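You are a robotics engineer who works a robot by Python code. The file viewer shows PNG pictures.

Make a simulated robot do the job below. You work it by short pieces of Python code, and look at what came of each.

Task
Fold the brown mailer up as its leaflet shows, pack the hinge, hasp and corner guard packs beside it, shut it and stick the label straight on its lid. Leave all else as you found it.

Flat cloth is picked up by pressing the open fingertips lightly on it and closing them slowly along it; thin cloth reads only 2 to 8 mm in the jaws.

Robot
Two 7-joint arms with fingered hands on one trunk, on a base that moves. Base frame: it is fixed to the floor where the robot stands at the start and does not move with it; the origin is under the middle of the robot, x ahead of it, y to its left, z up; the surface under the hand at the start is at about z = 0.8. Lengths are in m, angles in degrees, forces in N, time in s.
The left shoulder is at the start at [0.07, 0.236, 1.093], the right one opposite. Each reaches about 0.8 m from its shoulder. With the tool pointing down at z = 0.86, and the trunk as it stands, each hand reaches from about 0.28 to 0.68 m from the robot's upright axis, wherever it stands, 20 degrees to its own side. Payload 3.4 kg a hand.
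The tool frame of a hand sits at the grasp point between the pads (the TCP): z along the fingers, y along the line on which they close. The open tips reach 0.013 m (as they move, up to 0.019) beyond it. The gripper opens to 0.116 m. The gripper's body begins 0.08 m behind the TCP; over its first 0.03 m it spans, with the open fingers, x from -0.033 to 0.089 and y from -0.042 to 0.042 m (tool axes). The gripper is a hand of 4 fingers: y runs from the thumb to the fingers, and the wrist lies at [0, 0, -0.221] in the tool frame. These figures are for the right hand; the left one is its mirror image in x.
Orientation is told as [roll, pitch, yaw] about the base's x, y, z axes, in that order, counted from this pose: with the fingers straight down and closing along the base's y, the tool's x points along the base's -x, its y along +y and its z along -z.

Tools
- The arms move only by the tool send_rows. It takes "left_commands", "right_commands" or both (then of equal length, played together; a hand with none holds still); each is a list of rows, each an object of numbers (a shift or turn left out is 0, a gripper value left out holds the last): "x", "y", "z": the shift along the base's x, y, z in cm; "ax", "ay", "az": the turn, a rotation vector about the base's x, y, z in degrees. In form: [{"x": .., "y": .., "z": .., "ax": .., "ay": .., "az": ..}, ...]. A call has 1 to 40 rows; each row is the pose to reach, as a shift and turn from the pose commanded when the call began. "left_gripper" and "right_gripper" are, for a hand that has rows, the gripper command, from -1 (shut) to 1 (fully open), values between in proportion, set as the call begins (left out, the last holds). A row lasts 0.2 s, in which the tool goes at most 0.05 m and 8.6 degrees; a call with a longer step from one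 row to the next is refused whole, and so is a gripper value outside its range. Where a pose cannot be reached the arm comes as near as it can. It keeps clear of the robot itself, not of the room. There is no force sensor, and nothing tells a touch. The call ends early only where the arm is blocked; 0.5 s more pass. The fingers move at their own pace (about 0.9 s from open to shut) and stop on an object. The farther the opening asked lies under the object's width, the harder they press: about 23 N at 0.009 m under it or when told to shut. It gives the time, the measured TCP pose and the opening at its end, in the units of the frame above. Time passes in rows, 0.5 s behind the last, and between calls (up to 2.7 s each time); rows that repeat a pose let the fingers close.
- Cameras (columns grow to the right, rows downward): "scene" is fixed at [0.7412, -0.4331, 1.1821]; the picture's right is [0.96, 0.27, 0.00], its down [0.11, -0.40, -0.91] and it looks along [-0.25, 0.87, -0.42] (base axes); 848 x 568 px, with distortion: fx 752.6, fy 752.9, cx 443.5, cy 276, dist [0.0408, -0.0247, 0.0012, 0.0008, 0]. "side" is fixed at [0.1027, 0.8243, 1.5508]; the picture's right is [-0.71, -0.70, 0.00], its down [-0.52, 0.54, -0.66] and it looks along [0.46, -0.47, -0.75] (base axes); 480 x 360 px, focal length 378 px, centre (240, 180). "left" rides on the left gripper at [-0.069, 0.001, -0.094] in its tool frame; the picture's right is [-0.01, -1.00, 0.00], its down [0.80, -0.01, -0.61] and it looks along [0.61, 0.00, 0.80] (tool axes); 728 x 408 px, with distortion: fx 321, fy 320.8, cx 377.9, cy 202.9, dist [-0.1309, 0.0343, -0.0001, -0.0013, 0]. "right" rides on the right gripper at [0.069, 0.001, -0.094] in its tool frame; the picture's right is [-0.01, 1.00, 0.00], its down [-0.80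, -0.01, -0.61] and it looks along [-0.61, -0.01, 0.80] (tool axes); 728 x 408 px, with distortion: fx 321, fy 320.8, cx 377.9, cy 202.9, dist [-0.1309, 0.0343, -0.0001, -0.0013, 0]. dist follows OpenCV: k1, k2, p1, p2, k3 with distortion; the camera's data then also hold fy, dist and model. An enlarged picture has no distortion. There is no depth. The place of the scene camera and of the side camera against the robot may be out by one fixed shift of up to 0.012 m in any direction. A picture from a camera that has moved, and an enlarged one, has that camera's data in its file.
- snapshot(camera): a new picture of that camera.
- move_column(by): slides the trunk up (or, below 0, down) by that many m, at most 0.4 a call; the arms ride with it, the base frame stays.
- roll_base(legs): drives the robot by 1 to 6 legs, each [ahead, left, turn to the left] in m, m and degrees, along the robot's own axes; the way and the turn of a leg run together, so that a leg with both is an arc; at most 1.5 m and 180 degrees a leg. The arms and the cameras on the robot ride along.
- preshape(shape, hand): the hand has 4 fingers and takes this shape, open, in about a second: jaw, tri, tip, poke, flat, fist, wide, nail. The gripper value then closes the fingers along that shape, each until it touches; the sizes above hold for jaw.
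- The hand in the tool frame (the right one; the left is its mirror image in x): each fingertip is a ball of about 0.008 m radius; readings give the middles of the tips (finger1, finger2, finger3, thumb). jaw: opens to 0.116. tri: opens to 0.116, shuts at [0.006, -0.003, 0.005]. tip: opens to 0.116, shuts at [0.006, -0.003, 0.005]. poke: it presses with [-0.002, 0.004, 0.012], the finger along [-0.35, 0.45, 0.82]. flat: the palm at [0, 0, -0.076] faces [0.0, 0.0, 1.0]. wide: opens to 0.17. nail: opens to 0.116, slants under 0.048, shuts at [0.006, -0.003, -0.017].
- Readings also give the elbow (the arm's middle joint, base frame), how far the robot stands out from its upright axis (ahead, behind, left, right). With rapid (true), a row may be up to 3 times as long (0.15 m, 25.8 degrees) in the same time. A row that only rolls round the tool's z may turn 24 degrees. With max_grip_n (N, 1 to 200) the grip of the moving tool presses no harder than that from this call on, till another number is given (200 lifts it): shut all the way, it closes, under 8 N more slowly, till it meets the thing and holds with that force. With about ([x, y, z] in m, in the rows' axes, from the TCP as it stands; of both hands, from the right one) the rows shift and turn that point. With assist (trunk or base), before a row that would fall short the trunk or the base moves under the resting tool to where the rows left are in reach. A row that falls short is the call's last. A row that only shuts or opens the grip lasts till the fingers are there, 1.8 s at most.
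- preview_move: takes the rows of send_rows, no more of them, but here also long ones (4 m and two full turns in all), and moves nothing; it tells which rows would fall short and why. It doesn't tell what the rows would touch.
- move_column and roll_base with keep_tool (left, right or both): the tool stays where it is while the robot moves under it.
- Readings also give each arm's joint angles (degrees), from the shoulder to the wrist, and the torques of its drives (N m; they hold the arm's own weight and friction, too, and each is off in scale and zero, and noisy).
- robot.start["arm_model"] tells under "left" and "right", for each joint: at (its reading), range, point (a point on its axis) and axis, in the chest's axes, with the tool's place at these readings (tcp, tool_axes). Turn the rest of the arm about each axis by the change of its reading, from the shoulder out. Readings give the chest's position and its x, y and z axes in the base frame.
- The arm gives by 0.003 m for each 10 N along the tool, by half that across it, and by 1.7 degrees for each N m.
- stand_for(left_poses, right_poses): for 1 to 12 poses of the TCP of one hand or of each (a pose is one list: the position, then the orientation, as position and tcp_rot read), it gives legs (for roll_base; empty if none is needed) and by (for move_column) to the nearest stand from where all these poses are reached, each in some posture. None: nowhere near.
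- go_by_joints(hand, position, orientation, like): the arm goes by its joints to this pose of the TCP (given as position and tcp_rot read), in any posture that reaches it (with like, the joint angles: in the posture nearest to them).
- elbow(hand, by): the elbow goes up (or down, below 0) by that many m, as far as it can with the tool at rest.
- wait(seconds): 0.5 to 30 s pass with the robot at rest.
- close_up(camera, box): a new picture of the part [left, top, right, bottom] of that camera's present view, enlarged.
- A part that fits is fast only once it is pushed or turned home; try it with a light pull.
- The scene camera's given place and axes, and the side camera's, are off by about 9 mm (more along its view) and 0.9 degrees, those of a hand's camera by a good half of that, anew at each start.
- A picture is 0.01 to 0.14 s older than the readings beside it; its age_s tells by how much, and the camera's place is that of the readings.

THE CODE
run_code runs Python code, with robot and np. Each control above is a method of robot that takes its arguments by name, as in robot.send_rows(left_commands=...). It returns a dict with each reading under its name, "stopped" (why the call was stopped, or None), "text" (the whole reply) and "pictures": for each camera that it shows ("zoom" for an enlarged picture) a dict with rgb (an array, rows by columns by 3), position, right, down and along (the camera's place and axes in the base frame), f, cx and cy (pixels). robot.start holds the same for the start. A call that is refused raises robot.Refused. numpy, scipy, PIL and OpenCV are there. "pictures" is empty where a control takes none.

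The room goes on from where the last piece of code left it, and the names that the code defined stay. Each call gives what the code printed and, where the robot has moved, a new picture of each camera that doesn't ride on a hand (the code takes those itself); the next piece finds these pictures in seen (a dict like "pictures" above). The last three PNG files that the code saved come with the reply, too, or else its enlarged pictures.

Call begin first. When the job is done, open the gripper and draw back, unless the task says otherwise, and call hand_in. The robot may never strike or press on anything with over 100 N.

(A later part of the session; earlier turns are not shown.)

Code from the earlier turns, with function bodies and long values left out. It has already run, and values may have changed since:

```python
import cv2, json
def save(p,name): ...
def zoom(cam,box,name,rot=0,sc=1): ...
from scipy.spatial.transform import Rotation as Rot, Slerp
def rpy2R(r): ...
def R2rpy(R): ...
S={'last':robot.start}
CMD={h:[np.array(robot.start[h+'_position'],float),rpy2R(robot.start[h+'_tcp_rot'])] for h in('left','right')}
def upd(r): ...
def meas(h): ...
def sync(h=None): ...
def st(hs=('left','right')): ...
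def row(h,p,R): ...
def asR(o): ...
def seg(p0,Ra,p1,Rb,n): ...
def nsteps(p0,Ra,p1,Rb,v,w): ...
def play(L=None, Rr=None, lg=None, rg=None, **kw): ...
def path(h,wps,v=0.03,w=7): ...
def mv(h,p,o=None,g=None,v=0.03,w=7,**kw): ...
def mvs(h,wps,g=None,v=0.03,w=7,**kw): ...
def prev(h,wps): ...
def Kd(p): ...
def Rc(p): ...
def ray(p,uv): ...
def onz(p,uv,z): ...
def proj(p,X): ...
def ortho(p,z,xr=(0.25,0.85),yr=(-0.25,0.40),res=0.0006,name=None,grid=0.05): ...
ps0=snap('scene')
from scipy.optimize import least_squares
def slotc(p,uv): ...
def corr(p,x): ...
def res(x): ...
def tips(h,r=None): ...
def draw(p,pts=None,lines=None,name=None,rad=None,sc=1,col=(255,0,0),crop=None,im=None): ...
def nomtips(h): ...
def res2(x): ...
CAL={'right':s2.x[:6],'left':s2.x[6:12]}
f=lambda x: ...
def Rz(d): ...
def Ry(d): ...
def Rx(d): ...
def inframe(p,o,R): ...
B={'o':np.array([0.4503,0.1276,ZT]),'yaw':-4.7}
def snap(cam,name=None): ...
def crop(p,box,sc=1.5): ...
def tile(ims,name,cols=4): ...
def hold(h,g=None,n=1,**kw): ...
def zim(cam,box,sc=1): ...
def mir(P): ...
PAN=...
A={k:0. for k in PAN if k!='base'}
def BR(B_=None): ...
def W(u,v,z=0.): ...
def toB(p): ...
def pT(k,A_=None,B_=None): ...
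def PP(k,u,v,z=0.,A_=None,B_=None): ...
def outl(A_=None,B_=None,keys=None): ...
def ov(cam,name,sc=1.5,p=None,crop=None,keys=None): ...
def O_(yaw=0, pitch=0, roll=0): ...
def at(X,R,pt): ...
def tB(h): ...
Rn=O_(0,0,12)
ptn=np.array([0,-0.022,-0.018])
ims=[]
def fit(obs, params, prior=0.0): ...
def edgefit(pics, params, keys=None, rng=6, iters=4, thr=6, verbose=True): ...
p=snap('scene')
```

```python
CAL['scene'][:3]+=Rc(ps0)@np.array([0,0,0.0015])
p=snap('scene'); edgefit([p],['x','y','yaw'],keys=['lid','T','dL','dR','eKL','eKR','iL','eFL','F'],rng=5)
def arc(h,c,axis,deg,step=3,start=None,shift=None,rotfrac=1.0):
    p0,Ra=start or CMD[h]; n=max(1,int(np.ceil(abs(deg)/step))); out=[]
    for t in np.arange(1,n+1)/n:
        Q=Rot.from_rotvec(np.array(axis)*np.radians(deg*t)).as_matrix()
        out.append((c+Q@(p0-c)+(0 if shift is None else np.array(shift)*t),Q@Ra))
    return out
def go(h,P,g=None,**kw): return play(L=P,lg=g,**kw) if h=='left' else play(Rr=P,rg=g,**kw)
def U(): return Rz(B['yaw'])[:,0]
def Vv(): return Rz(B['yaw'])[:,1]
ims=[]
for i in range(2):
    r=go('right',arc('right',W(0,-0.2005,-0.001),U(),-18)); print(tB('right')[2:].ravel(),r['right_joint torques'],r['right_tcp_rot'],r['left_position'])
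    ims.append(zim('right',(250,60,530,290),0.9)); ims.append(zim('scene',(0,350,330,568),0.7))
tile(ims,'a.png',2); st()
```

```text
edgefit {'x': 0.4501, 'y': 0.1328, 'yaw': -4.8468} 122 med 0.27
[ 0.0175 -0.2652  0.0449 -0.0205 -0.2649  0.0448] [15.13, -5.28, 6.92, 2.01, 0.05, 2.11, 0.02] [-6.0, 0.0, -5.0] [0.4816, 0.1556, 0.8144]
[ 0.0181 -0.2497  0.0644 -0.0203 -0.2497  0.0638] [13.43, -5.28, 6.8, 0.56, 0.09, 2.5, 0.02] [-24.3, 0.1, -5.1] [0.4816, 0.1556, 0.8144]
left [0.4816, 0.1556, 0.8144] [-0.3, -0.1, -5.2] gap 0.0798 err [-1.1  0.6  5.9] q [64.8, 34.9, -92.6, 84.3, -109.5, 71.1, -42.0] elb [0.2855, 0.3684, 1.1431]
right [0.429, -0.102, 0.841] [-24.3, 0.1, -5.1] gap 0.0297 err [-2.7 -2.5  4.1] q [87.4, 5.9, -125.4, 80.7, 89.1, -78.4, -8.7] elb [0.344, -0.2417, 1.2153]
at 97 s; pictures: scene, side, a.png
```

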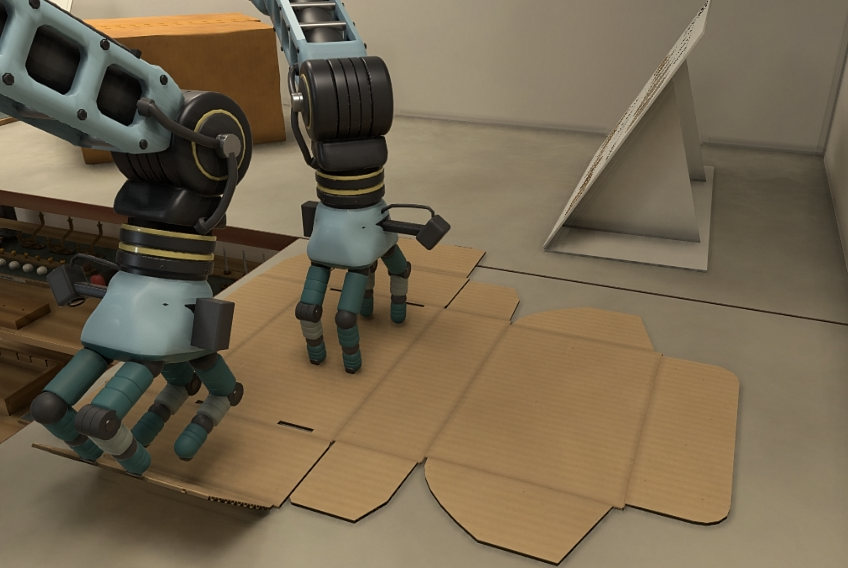

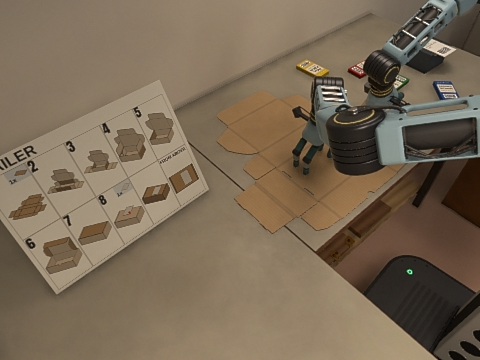

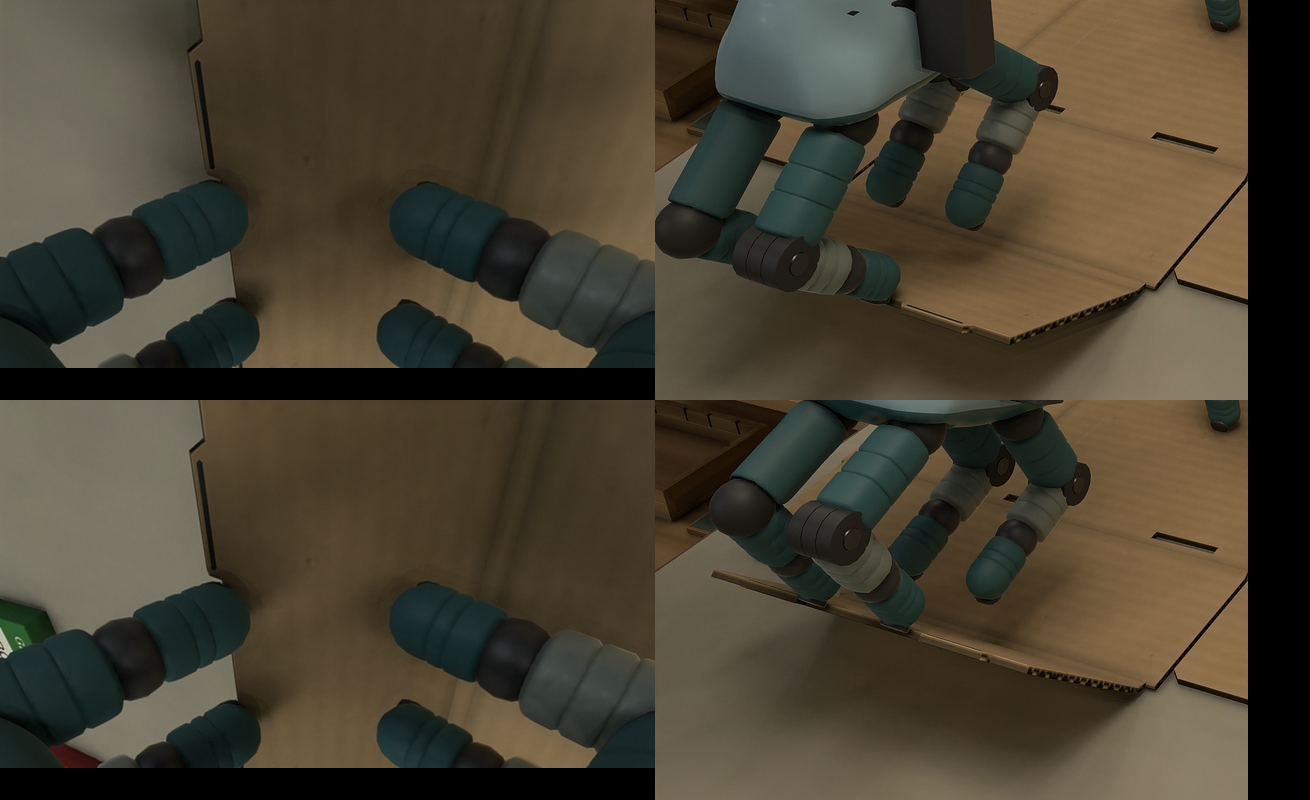

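```python
p=snap('scene'); A['iR']=48; edgefit([p],['iR'],keys=['iR'],rng=8)
d=Rz(B['yaw'])@np.array([0,-0.66,0.75])
mv('right',CMD['right'][0]+d*0.02,v=0.005)
mv('right',CMD['right'][0]+np.array([0,-0.05,0.08]),O_(0))
ov('scene','a.png',keys=['iR','oR'])
```

```text
edgefit {'iR': 46.8036} 14 med 0.77
at 100 s; pictures: scene, side, a.png
```

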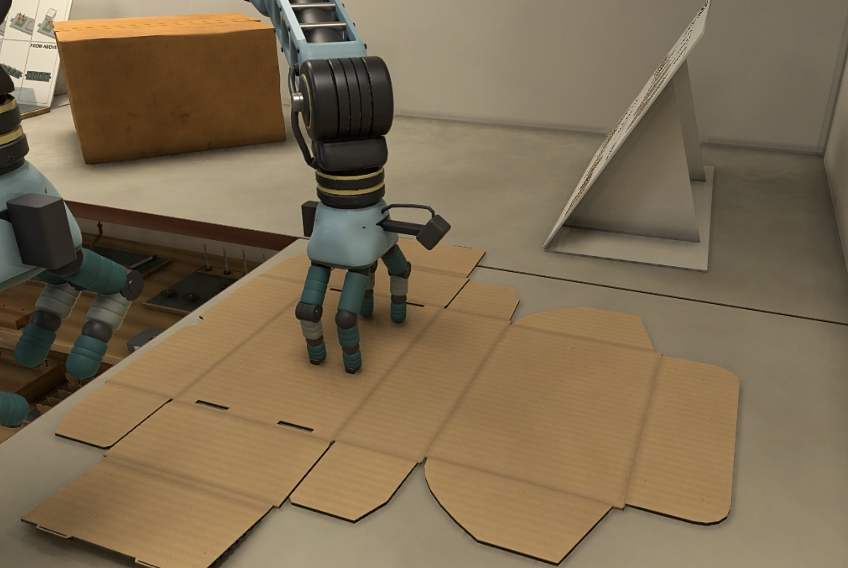

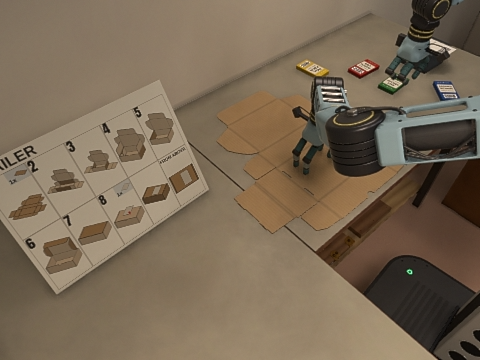

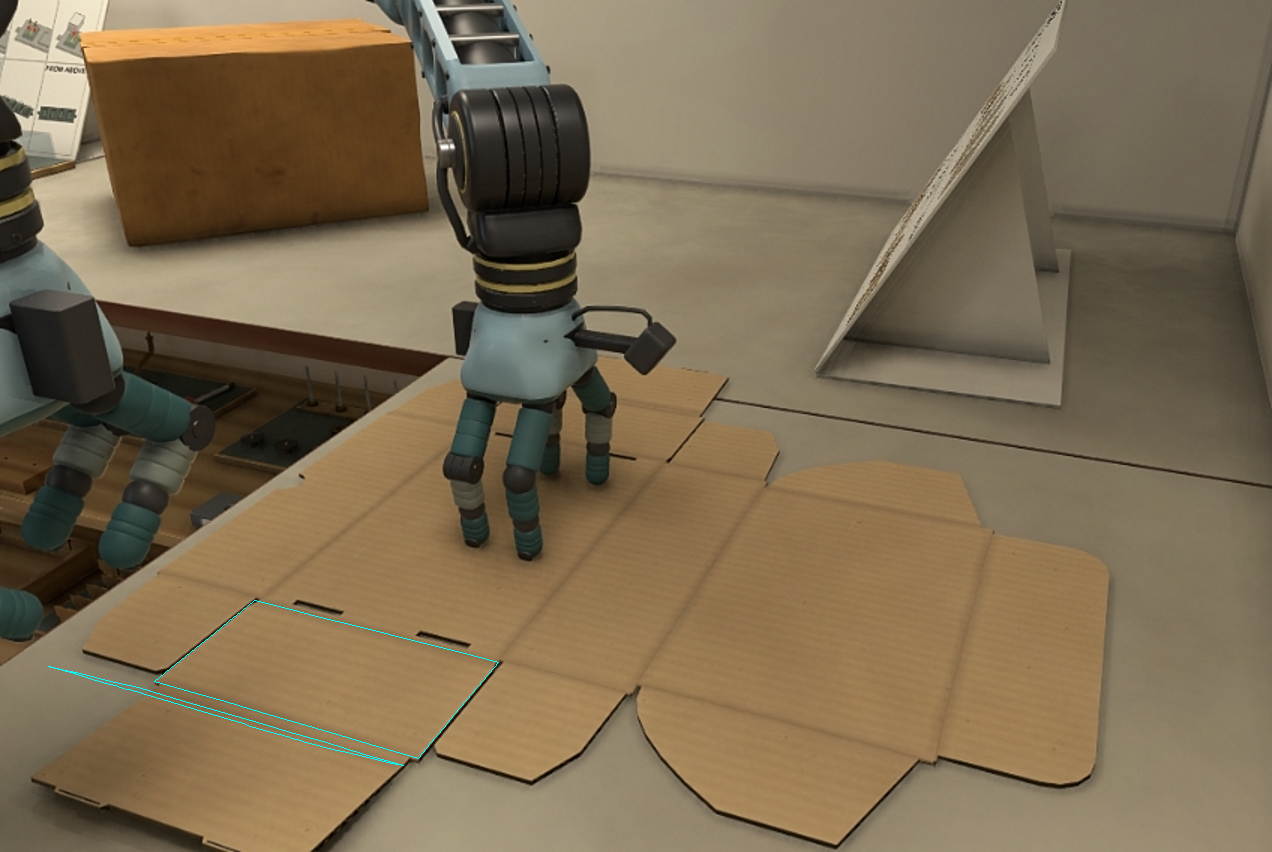

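```python
p=snap('scene'); A['iR']=8
fit([(p,'base',(-.041,-.115),(212,404.5)),(p,'base',(.041,-.115),(295.5,426)),(p,'eFR',(-0.135,-0.192),(56,434)),(p,'dR',(0.273,-0.177),(557,561)),(p,'T',(0.302,0.111),(661,353))],['x','y','yaw'])
edgefit([p],['x','y','yaw'],keys=['lid','T','dL','dR','eKL','eKR','iL','eFL','F','eFR'],rng=4)
edgefit([p],['iR'],keys=['iR'],rng=8)
ov('scene','a.png',p=p)
```

```text
fit {'x': 0.4507, 'y': 0.1347, 'yaw': -5.0687} res [ 0.3 -0.3  0.5 -0.6 -2.3 -1.7  0.8  1.1  0.6 -1.6]
edgefit {'x': 0.4502, 'y': 0.1334, 'yaw': -4.9729} 136 med 0.28
edgefit {'iR': 6.348} 18 med 0.18
at 100 s; pictures: a.png
```

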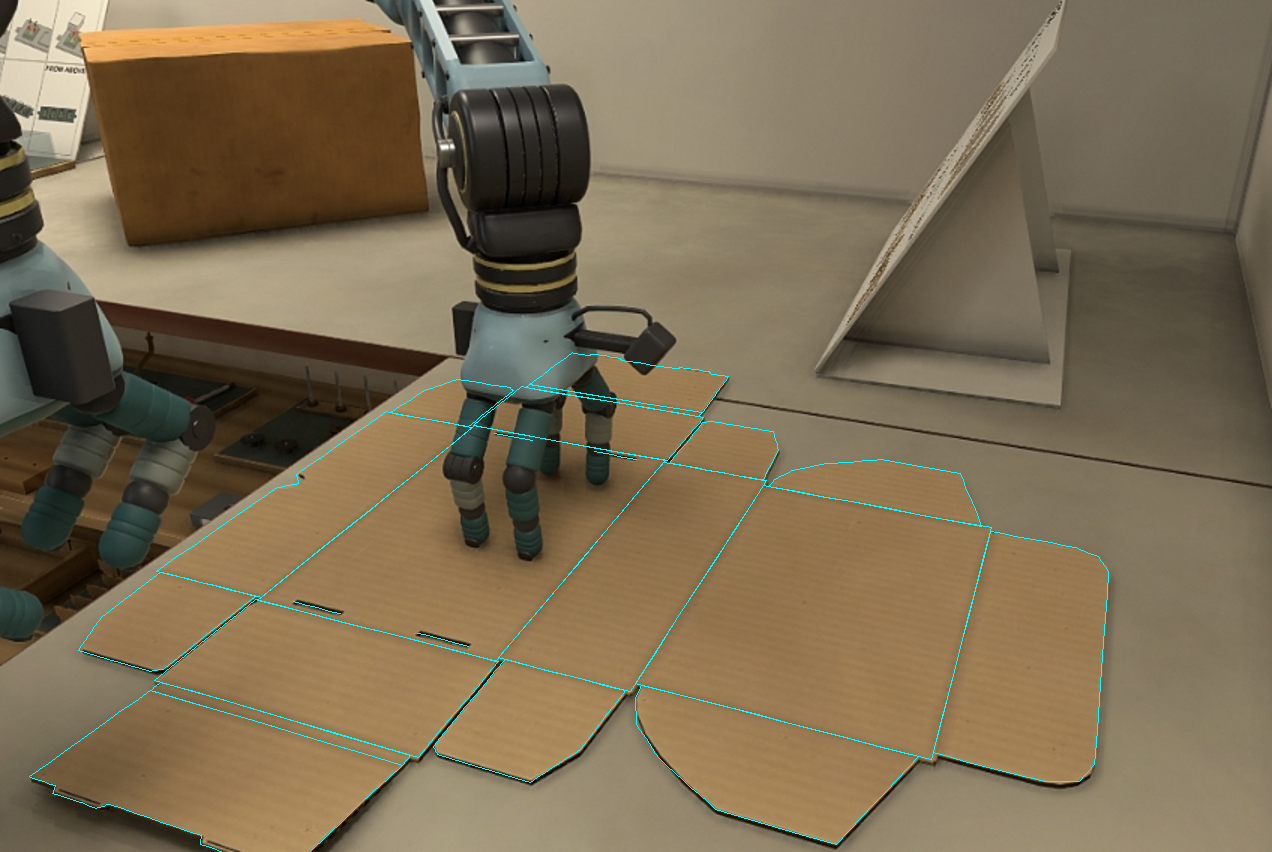

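```python
LOG=[]
def upd(r):
    S['last']=r; LOG.append({k:v for k,v in r.items() if k not in('pictures','text')}); return r
AM=robot.start['arm_model']
def fk(h,q,r=None):
    r=r or S['last']; m=AM[h]; C=np.array(r['chest axes']).T; c=np.array(r['chest position'])
    R=np.eye(3); t=np.zeros(3); pts=[];axs=[]
    for i in range(7):
        a=np.array(m['axis'][i]); pt=np.array(m['point'][i]); pts.append(c+C@(R@pt+t)); axs.append(C@R@a)
        Q=Rot.from_rotvec(a/np.linalg.norm(a)*np.radians(q[i]-m['at'][i])).as_matrix(); t=t+R@(pt-Q@pt); R=R@Q
    return c+C@(R@np.array(m['tcp'])+t), C@R@np.array(m['tool_axes']).T, np.array(pts),np.array(axs)
for h in('left','right'): print(fk(h,S['last'][h+'_joint angles'])[0],S['last'][h+'_position'])
def press(h,u,v,R,dz=0.0065,z0=0.0128):
    mv(h,W(u,v,z0+0.01),R); mv(h,W(u,v,z0-dz),v=0.005)
mv('left',W(0.03,0.03,0.04),v=0.01); mv('left',W(0.04,0.055,0.04)); press('left',0.04,0.055,O_(0),dz=0.007)
Rn=O_(90,-12,0); ptn=np.array([0,0.022,-0.018])
mvs('right',[(at(W(-0.15,-0.2,0.10),Rn,ptn),Rn),(at(W(-0.163,-0.07,0.04),Rn,ptn),Rn)]); st()
mv('right',at(W(-0.163,-0.07,0.004),Rn,ptn),v=0.008); print(tB('right'),S['last']['right_joint torques'])
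zim('right',(220,60,560,300),1.5).save('a.png')
```

```text
[0.4801 0.1551 0.8177] [0.4812, 0.1551, 0.8157]
[ 0.4249 -0.1635  0.9358] [0.4284, -0.1629, 0.9343]
left [0.4923, 0.1844, 0.8151] [0.0, 0.0, -5.1] gap 0.0804 err [-2.5 -0.3  7.3] q [64.5, 36.8, -91.5, 81.6, -108.6, 70.8, -46.9] elb [0.2828, 0.3771, 1.1465]
right [0.3056, 0.078, 0.8294] [-11.9, 0.0, 84.9] gap 0.0286 err [-1.3  2.4  0.4] q [84.4, -9.6, -123.2, 98.3, 66.8, -65.3, -56.7] elb [0.3328, -0.1664, 1.205]
[[-0.1671 -0.088   0.0079]
 [-0.1677 -0.0501  0.0071]
 [-0.123  -0.0499  0.0152]
 [-0.1231 -0.0882  0.0153]] [11.69, -0.94, 3.71, 0.58, -0.31, -0.1, 0.03]
at 111 s; pictures: scene, side, a.png
```

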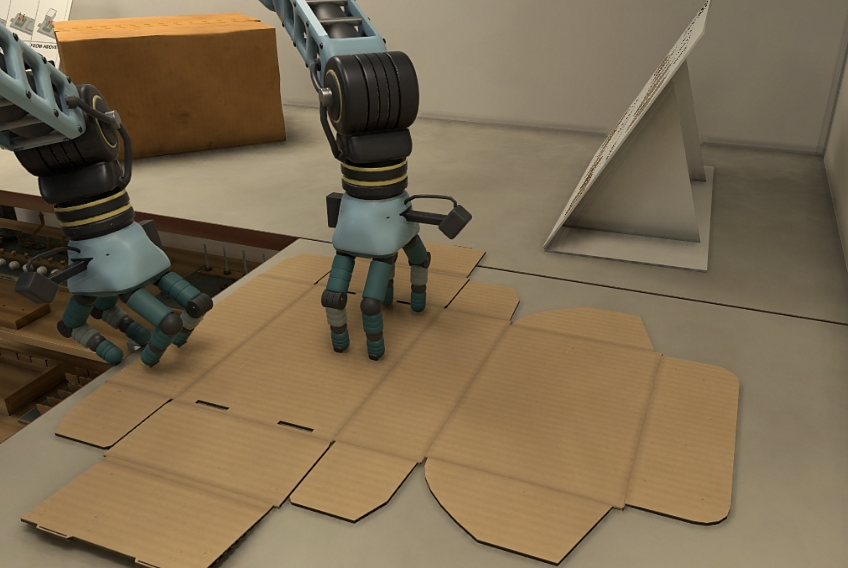

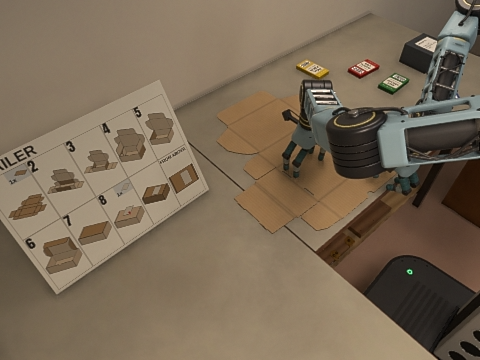

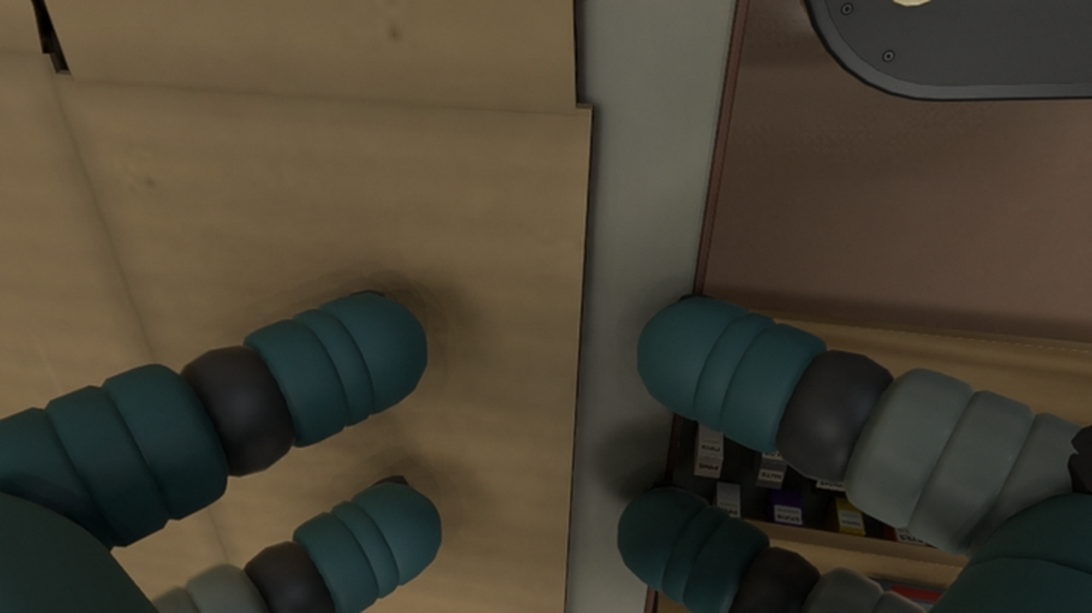

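```python
def flat_force(h,tipoff=(0,0,0),r=None):
    r=r or S['last']; p,R,pts,axs=fk(h,r[h+'_joint angles'],r); tau=np.array(r[h+'_joint torques']); w=pts[5]
    X=p+R@np.array(tipoff); J=[];b=[]
    for i in (4,5):
        g=np.dot(axs[i],np.cross(0.1*R[:,2],[0,0,9.6])); J.append(np.cross(axs[i],X-w)); b.append(tau[i]-g)
    return np.round(np.linalg.pinv(np.array(J),rcond=0.1)@np.array(b)@Rz(B['yaw']),1)   # force the hand exerts, box axes
for u_ in (-0.158,-0.154,-0.151,-0.149):
    r=mv('right',at(W(u_,-0.07,0.003),Rn,ptn),v=0.003); print(u_,tB('right')[:2].ravel(),r['right_joint torques'],flat_force('right',ptn))
zim('right',(220,60,560,300),1.5).save('a.png')
```

```text
-0.158 [-0.1629 -0.0869  0.0069 -0.1633 -0.049   0.0062] [12.25, 0.03, 3.11, -0.16, -0.3, -0.42, -0.03] [ 1.4 -1.   0.1]
-0.154 [-0.1605 -0.0886  0.0071 -0.1609 -0.0507  0.0064] [12.2, -0.04, 2.65, -0.11, -0.44, -0.38, -0.04] [ 2.  -0.5  0.2]
-0.151 [-0.155  -0.087   0.0072 -0.1562 -0.0486  0.0076] [11.18, -0.71, 2.15, -1.3, -0.54, -0.37, -0.03] [ 2.5 -0.2  0.2]
-0.149 [-0.1552 -0.0879  0.0081 -0.1565 -0.0495  0.0085] [11.87, -0.03, 2.26, -2.1, -0.63, -0.61, 0.02] [ 3.4 -1.   0.3]
at 114 s; pictures: scene, side, a.png
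```

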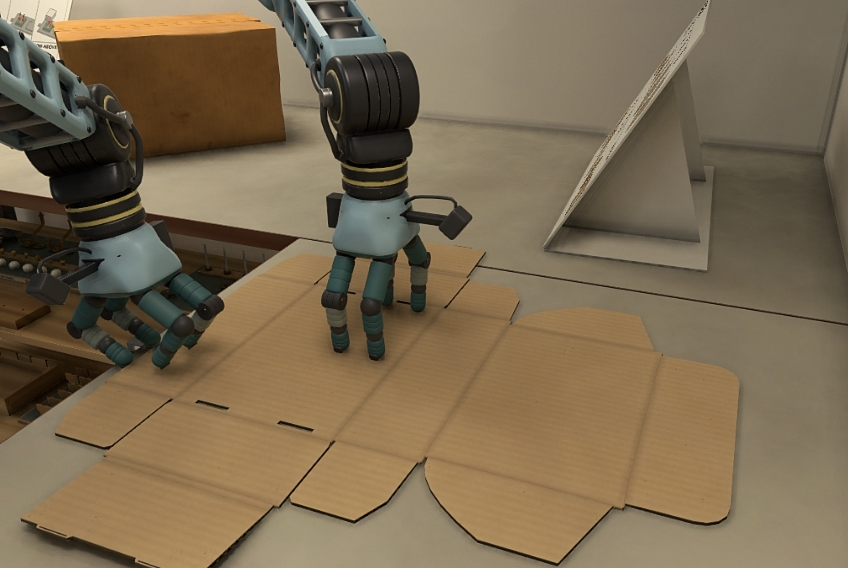

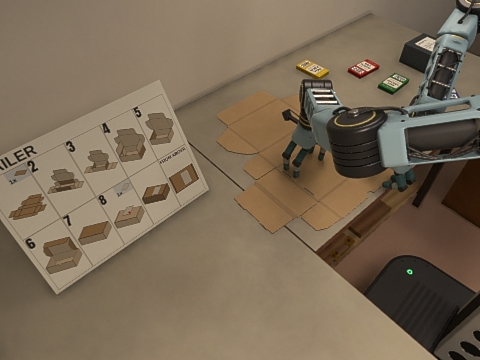

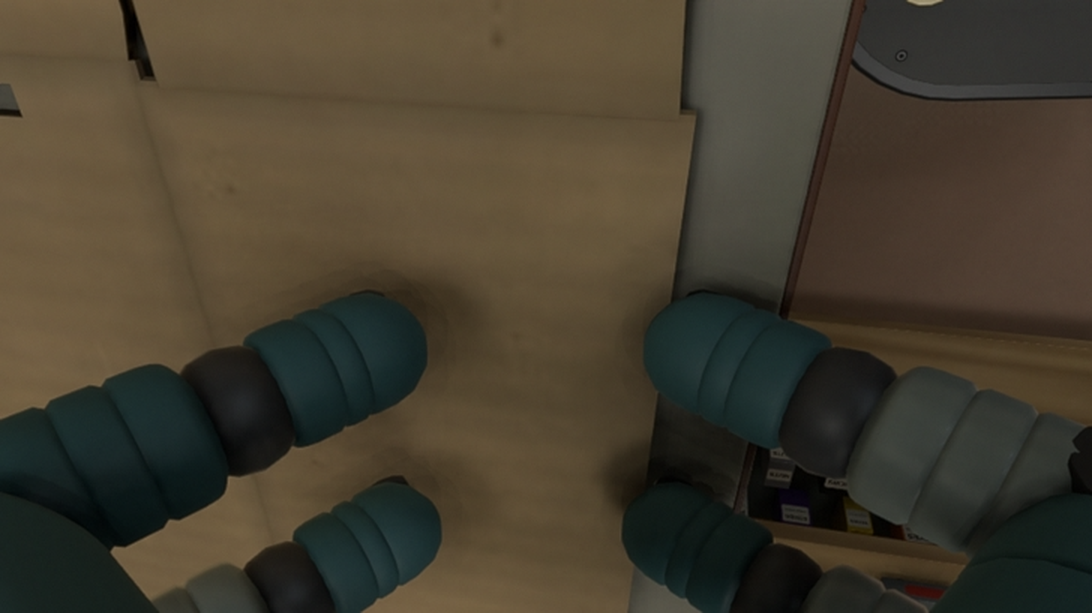

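```python
r=mv('right',at(W(-0.146,-0.07,0.003),Rn,ptn),v=0.003); print(tB('right')[:2].ravel(),flat_force('right',ptn))
def arc2(h,pt,c,axis,deg,rot,step=3,dr=0.):
    # tool point pt circles about (c,axis) by deg, the tool turns by rot about the same axis; dr changes the radius
    p0,Ra=CMD[h]; X0=p0+Ra@np.array(pt); n=max(1,int(np.ceil(max(abs(deg),abs(rot)/2)/step))); out=[]; axis=np.array(axis)
    d=X0-c; ax=axis*np.dot(d,axis); rad=d-ax
    for t in np.arange(1,n+1)/n:
        Q=Rot.from_rotvec(axis*np.radians(deg*t)).as_matrix(); R=Rot.from_rotvec(axis*np.radians(rot*t)).as_matrix()@Ra
        X=c+ax+Q@rad*(1+dr*t/np.linalg.norm(rad)); out.append((X-R@np.array(pt),R))
    return out
ims=[]
for d,ro in ((10,5),(20,14),(20,14)):
    r=go('right',arc2('right',ptn,W(-0.077,0,-0.001),Vv(),d,ro,step=2)); print(tB('right')[:2].ravel(),flat_force('right',ptn),r['right_tcp_rot'],r['left_position'])
    ims.append(zim('scene',(0,180,380,470),0.8))
tile(ims,'a.png',2)
```

```text
[-0.1545 -0.0873  0.0056 -0.1544 -0.0495  0.0056] [6.5 0.5 0.6]
[-0.1457 -0.0893  0.0168 -0.1472 -0.0505  0.0159] [ 3.8 -0.9  0.1] [-7.2, 0.0, 85.1] [0.4935, 0.1831, 0.8152]
[-0.1374 -0.0882  0.0383 -0.1381 -0.0503  0.0377] [ 0.3 -0.3 -0.1] [6.6, -0.1, 84.9] [0.4937, 0.1836, 0.8153]
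[-0.1211 -0.0889  0.0571 -0.122  -0.051   0.0566] [ 0.6 -0.8 -0.3] [20.7, 0.0, 85.0] [0.4935, 0.1835, 0.8153]
at 122 s; pictures: scene, side, a.png
```

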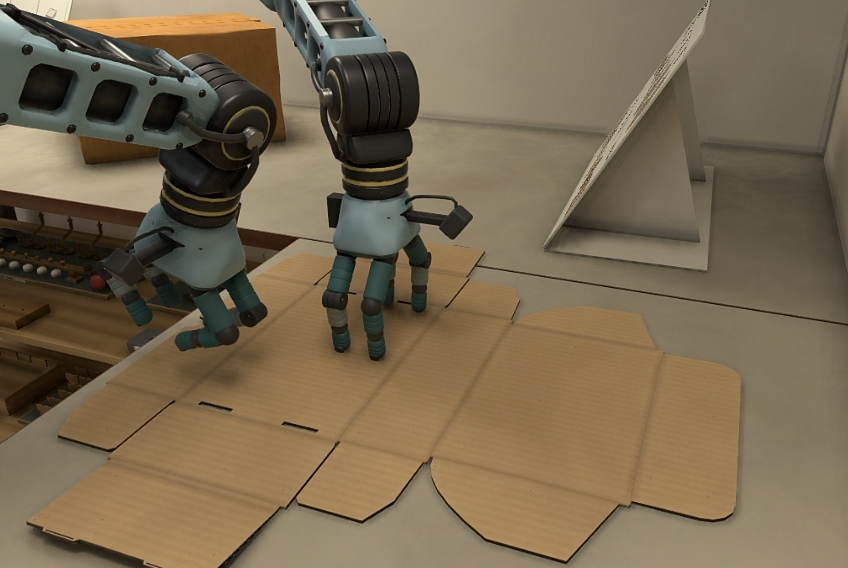

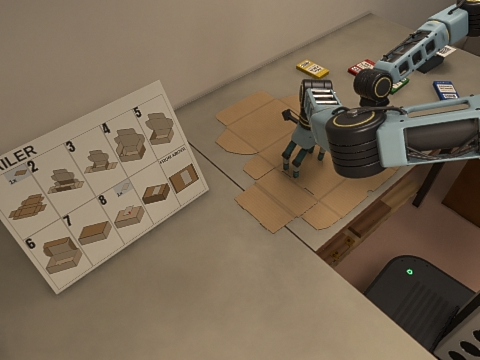

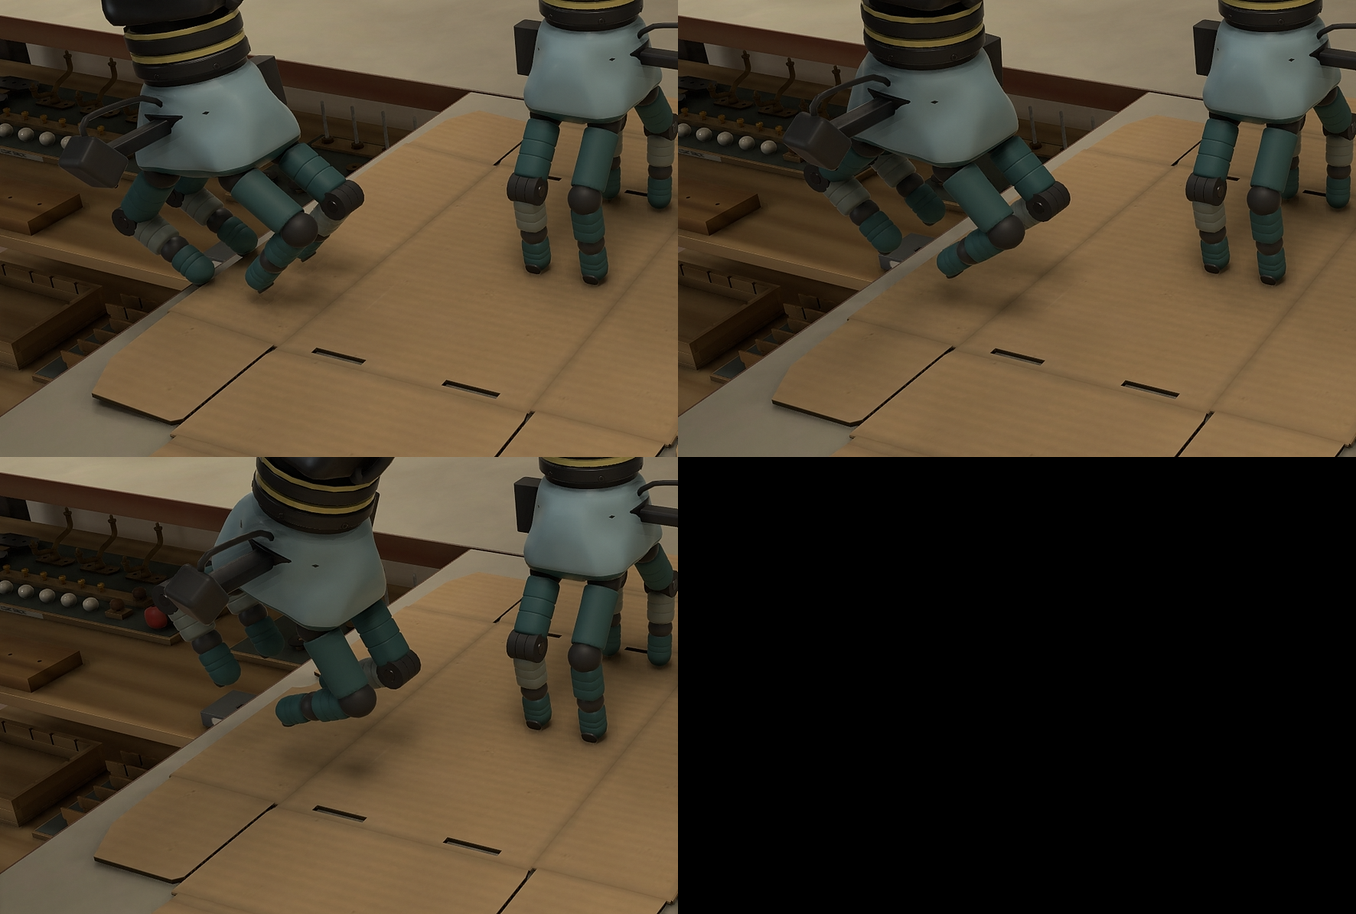

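```python
mv('right',W(-0.2,-0.15,0.12),O_(90,-25,0))
FLAT=['lid','T','dL','dR','eKL','eKR','iL','eFL','F','eFR']
p=snap('scene'); edgefit([p],['x','y','yaw'],keys=FLAT,rng=10); edgefit([p],['x','y','yaw'],keys=FLAT,rng=4)
TY=-4.7; TU=Rz(TY)[:,0]; TE=np.array([0.4503,0.1276,0.8])-0.166*TU   # table edge
p0,Ra=CMD['left']; mv('left',p0-0.042*TU+np.array([0,0,0.002]),Rz(TY-B['yaw'])@Ra,v=0.006); st(['left'])
B['o']=B['o']-0.042*TU; B['yaw']=TY
p=snap('scene'); edgefit([p],['x','y','yaw'],keys=FLAT,rng=12); edgefit([p],['x','y','yaw'],keys=FLAT,rng=4); ov('scene','a.png',p=p); print(toB(TE))
```

```text
edgefit {'x': 0.4523, 'y': 0.1334, 'yaw': -4.22} 144 med 0.51
edgefit {'x': 0.4523, 'y': 0.1334, 'yaw': -4.2063} 141 med 0.49
left [0.4524, 0.1883, 0.8165] [0.2, -0.2, -5.6] gap 0.0803 err [-0.5  0.1  6.7] q [63.5, 43.6, -92.7, 94.2, -112.0, 70.9, -40.7] elb [0.2671, 0.4047, 1.1466]
edgefit {'x': 0.4449, 'y': 0.1341, 'yaw': -3.6897} 145 med 0.45
edgefit {'x': 0.4449, 'y': 0.1341, 'yaw': -3.6893} 145 med 0.48
[-0.1602 -0.0032 -0.002 ]
at 126 s; pictures: scene, side, a.png
```

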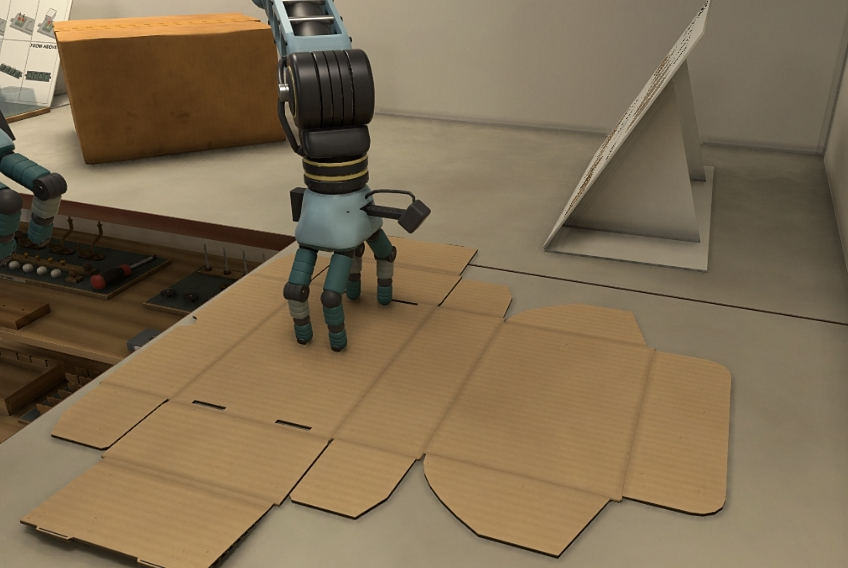

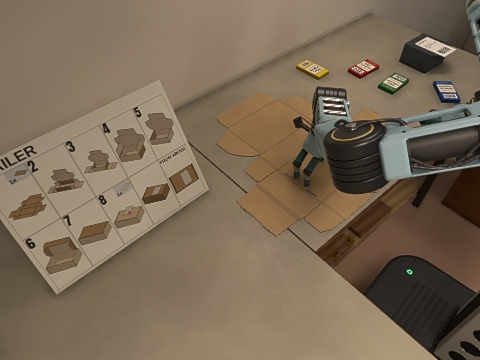

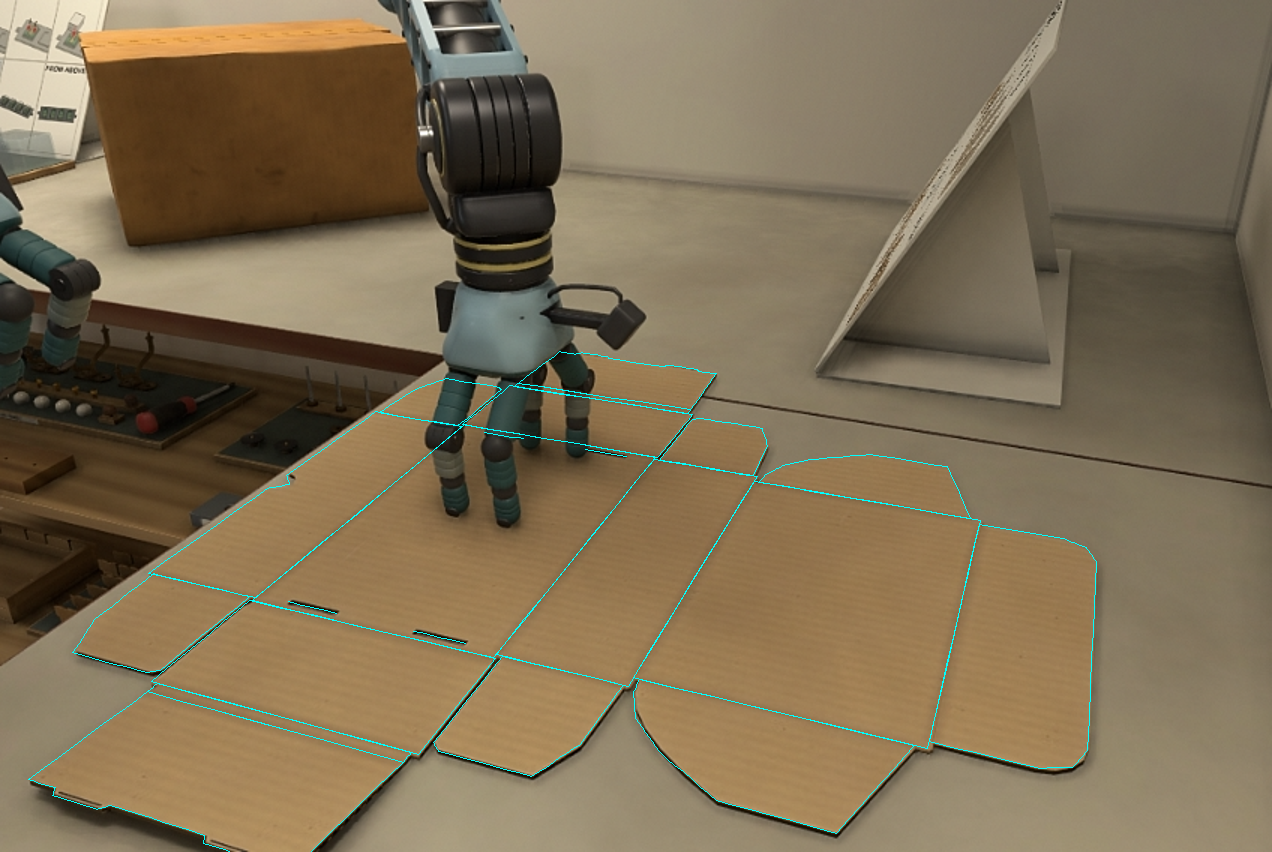

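```python
mv('left',W(0.0,0.05,0.04),v=0.01); mv('left',W(0.05,0.03,0.04),O_(0),g=1); press('left',0.05,0.03,O_(0),dz=0.004); print(tB('left'),S['last']['left_joint torques'])
p0,Ra=CMD['left']; 
for i in range(2):
    mv('left',CMD['left'][0]-0.017*TU,v=0.004); print(flat_force('left'),S['last']['left_joint torques'])
    p=snap('scene'); edgefit([p],['x','y','yaw'],keys=FLAT,rng=16,verbose=False); edgefit([p],['x','y','yaw'],keys=FLAT,rng=4)
ov('scene','a.png',p=p); print(toB(TE)); zim('scene',(250,280,420,400),1.2).save('b.png')
```

```text
[[ 0.068   0.0949  0.0073]
 [ 0.0297  0.0957  0.0075]
 [ 0.0307 -0.0362  0.0079]
 [ 0.068  -0.036   0.0084]] [10.36, 0.26, 4.63, 0.74, -0.05, -0.16, -0.06]
[-1.3  0.7 -0. ] [9.35, 1.62, 3.85, 1.68, 0.1, 0.3, -0.01]
edgefit {'x': 0.4377, 'y': 0.1347, 'yaw': -3.8651} 138 med 0.49
[-2.7  0.1 -0. ] [8.06, 0.85, 2.95, 1.73, 0.43, 0.37, -0.1]
edgefit {'x': 0.4303, 'y': 0.1355, 'yaw': -3.8992} 138 med 0.28
[-0.1455 -0.0042 -0.002 ]
at 133 s; pictures: scene, side, a.png, b.png
```

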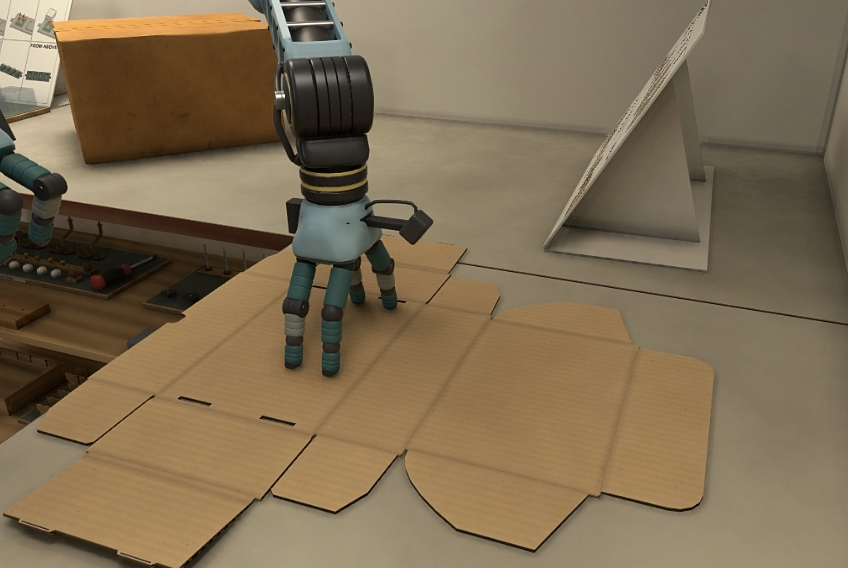

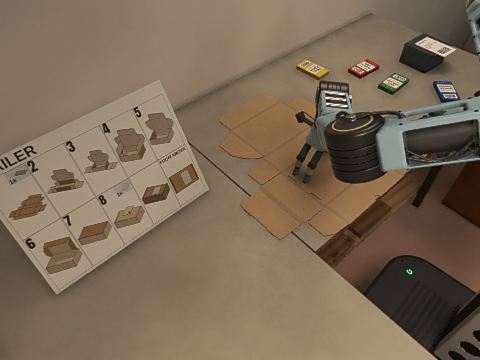

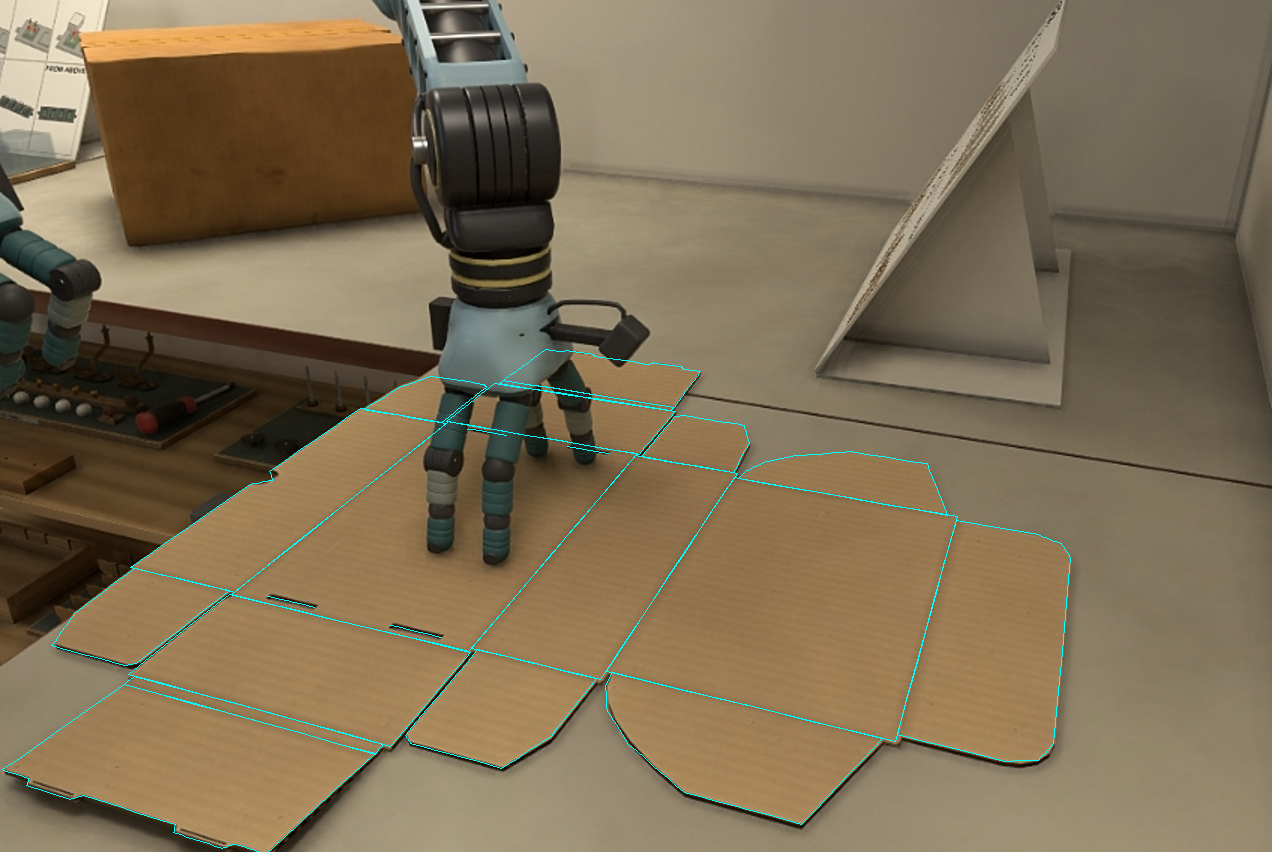

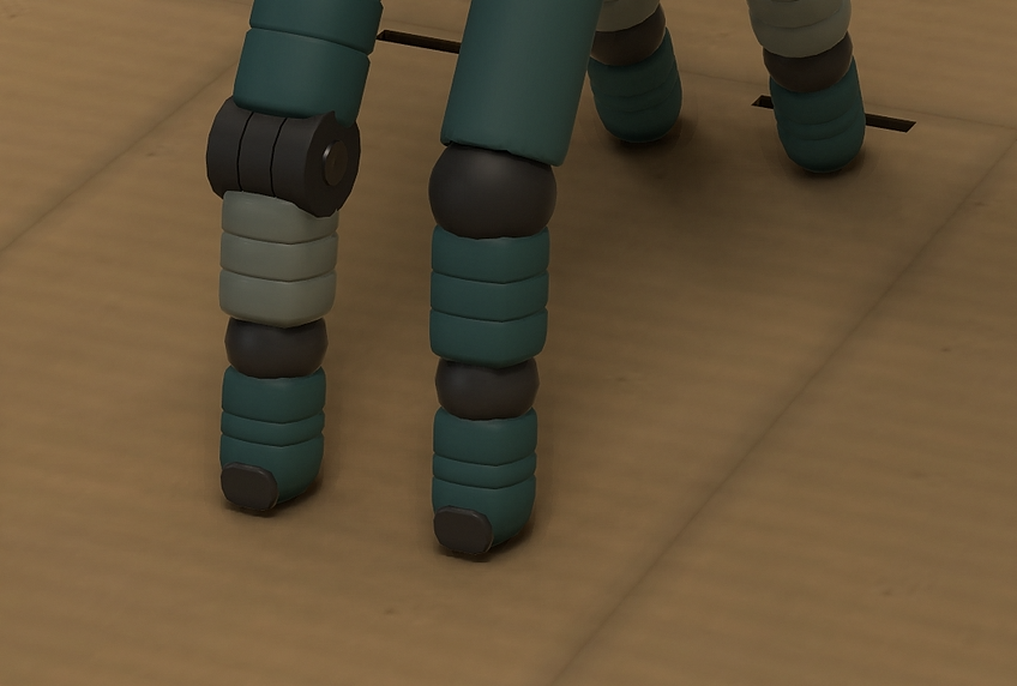

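```python
mv('left',CMD['left'][0]+[0,0,0.025],v=0.01); press('left',0.05,0.03,O_(0),dz=0.008); print(tB('left'),S['last']['left_joint torques'])
for i in range(2):
    mv('left',CMD['left'][0]-0.015*TU,v=0.003); print(flat_force('left'),S['last']['left_joint torques'])
    B['o']=B['o']-0.01*TU
    p=snap('scene'); edgefit([p],['x','y','yaw'],keys=FLAT,rng=12,verbose=False); edgefit([p],['x','y','yaw'],keys=FLAT,rng=4)
print(toB(TE)); print(tB('left'))
```

```text
[[ 0.0683  0.0987  0.007 ]
 [ 0.0298  0.0977  0.0074]
 [ 0.0302 -0.0352  0.0063]
 [ 0.0681 -0.0336  0.0065]] [6.95, 0.54, 2.25, 1.27, 0.27, -0.27, -0.03]
[-5.5 -0.2 -0.1] [4.94, 1.63, 0.68, 1.49, 0.91, 0.72, -0.03]
edgefit {'x': 0.4277, 'y': 0.1358, 'yaw': -4.021} 138 med 0.47
[-4.9  0.4 -0.1] [3.78, 1.53, -0.02, 1.29, 0.77, 0.72, -0.09]
edgefit {'x': 0.4244, 'y': 0.1359, 'yaw': -4.0674} 136 med 0.47
[-0.1396 -0.0046 -0.002 ]
[[ 0.0454  0.0966  0.0073]
 [ 0.0076  0.0953  0.0068]
 [ 0.0089 -0.0347  0.0066]
 [ 0.0463 -0.034   0.007 ]]
at 140 s; pictures: scene, side
```

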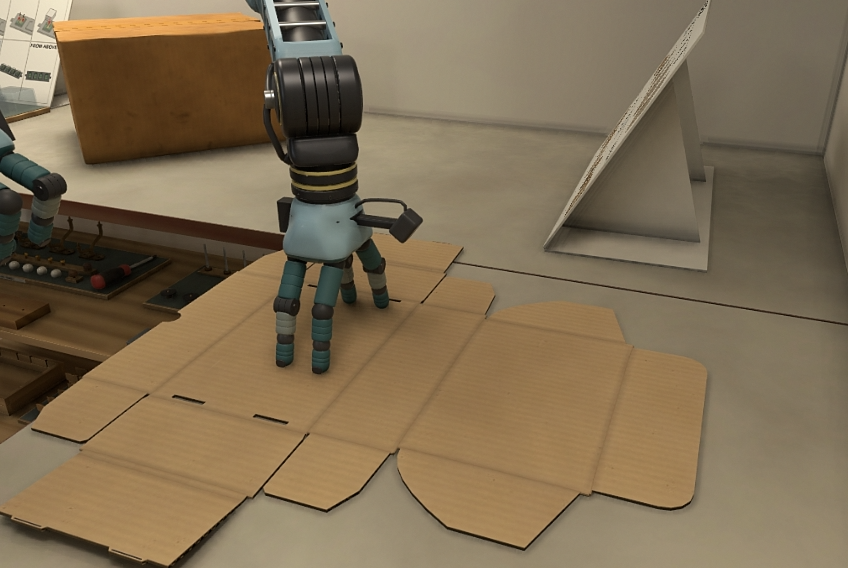

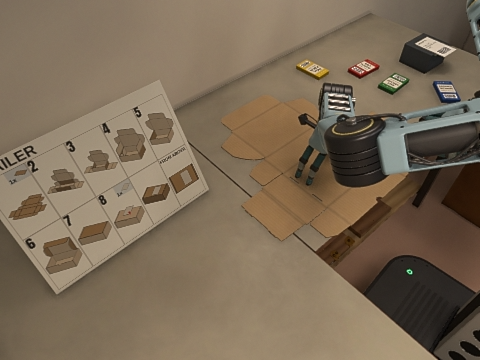

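```python
for i in range(3):
    mv('left',CMD['left'][0]+[0,0,0.025],v=0.01); press('left',0.06,0.02,O_(0),dz=0.0035)
    mv('left',CMD['left'][0]-0.03*TU,v=0.004); print(flat_force('left'))
    B['o']=B['o']-0.01*TU
    p=snap('scene'); edgefit([p],['x','y','yaw'],keys=FLAT,rng=14,verbose=False); edgefit([p],['x','y','yaw'],keys=FLAT,rng=4)
    print(toB(TE))
    if toB(TE)[0]>-0.126: break
mv('left',CMD['left'][0]+[0,0,0.025],v=0.01); press('left',0.045,0.04,O_(0),dz=0.007)
ov('scene','a.png')
```

```text
[-2.2 -0.  -0. ]
edgefit {'x': 0.4097, 'y': 0.1376, 'yaw': -4.2578} 133 med 0.43
[-0.1248 -0.0057 -0.002 ]
at 149 s; pictures: scene, side, a.png
```

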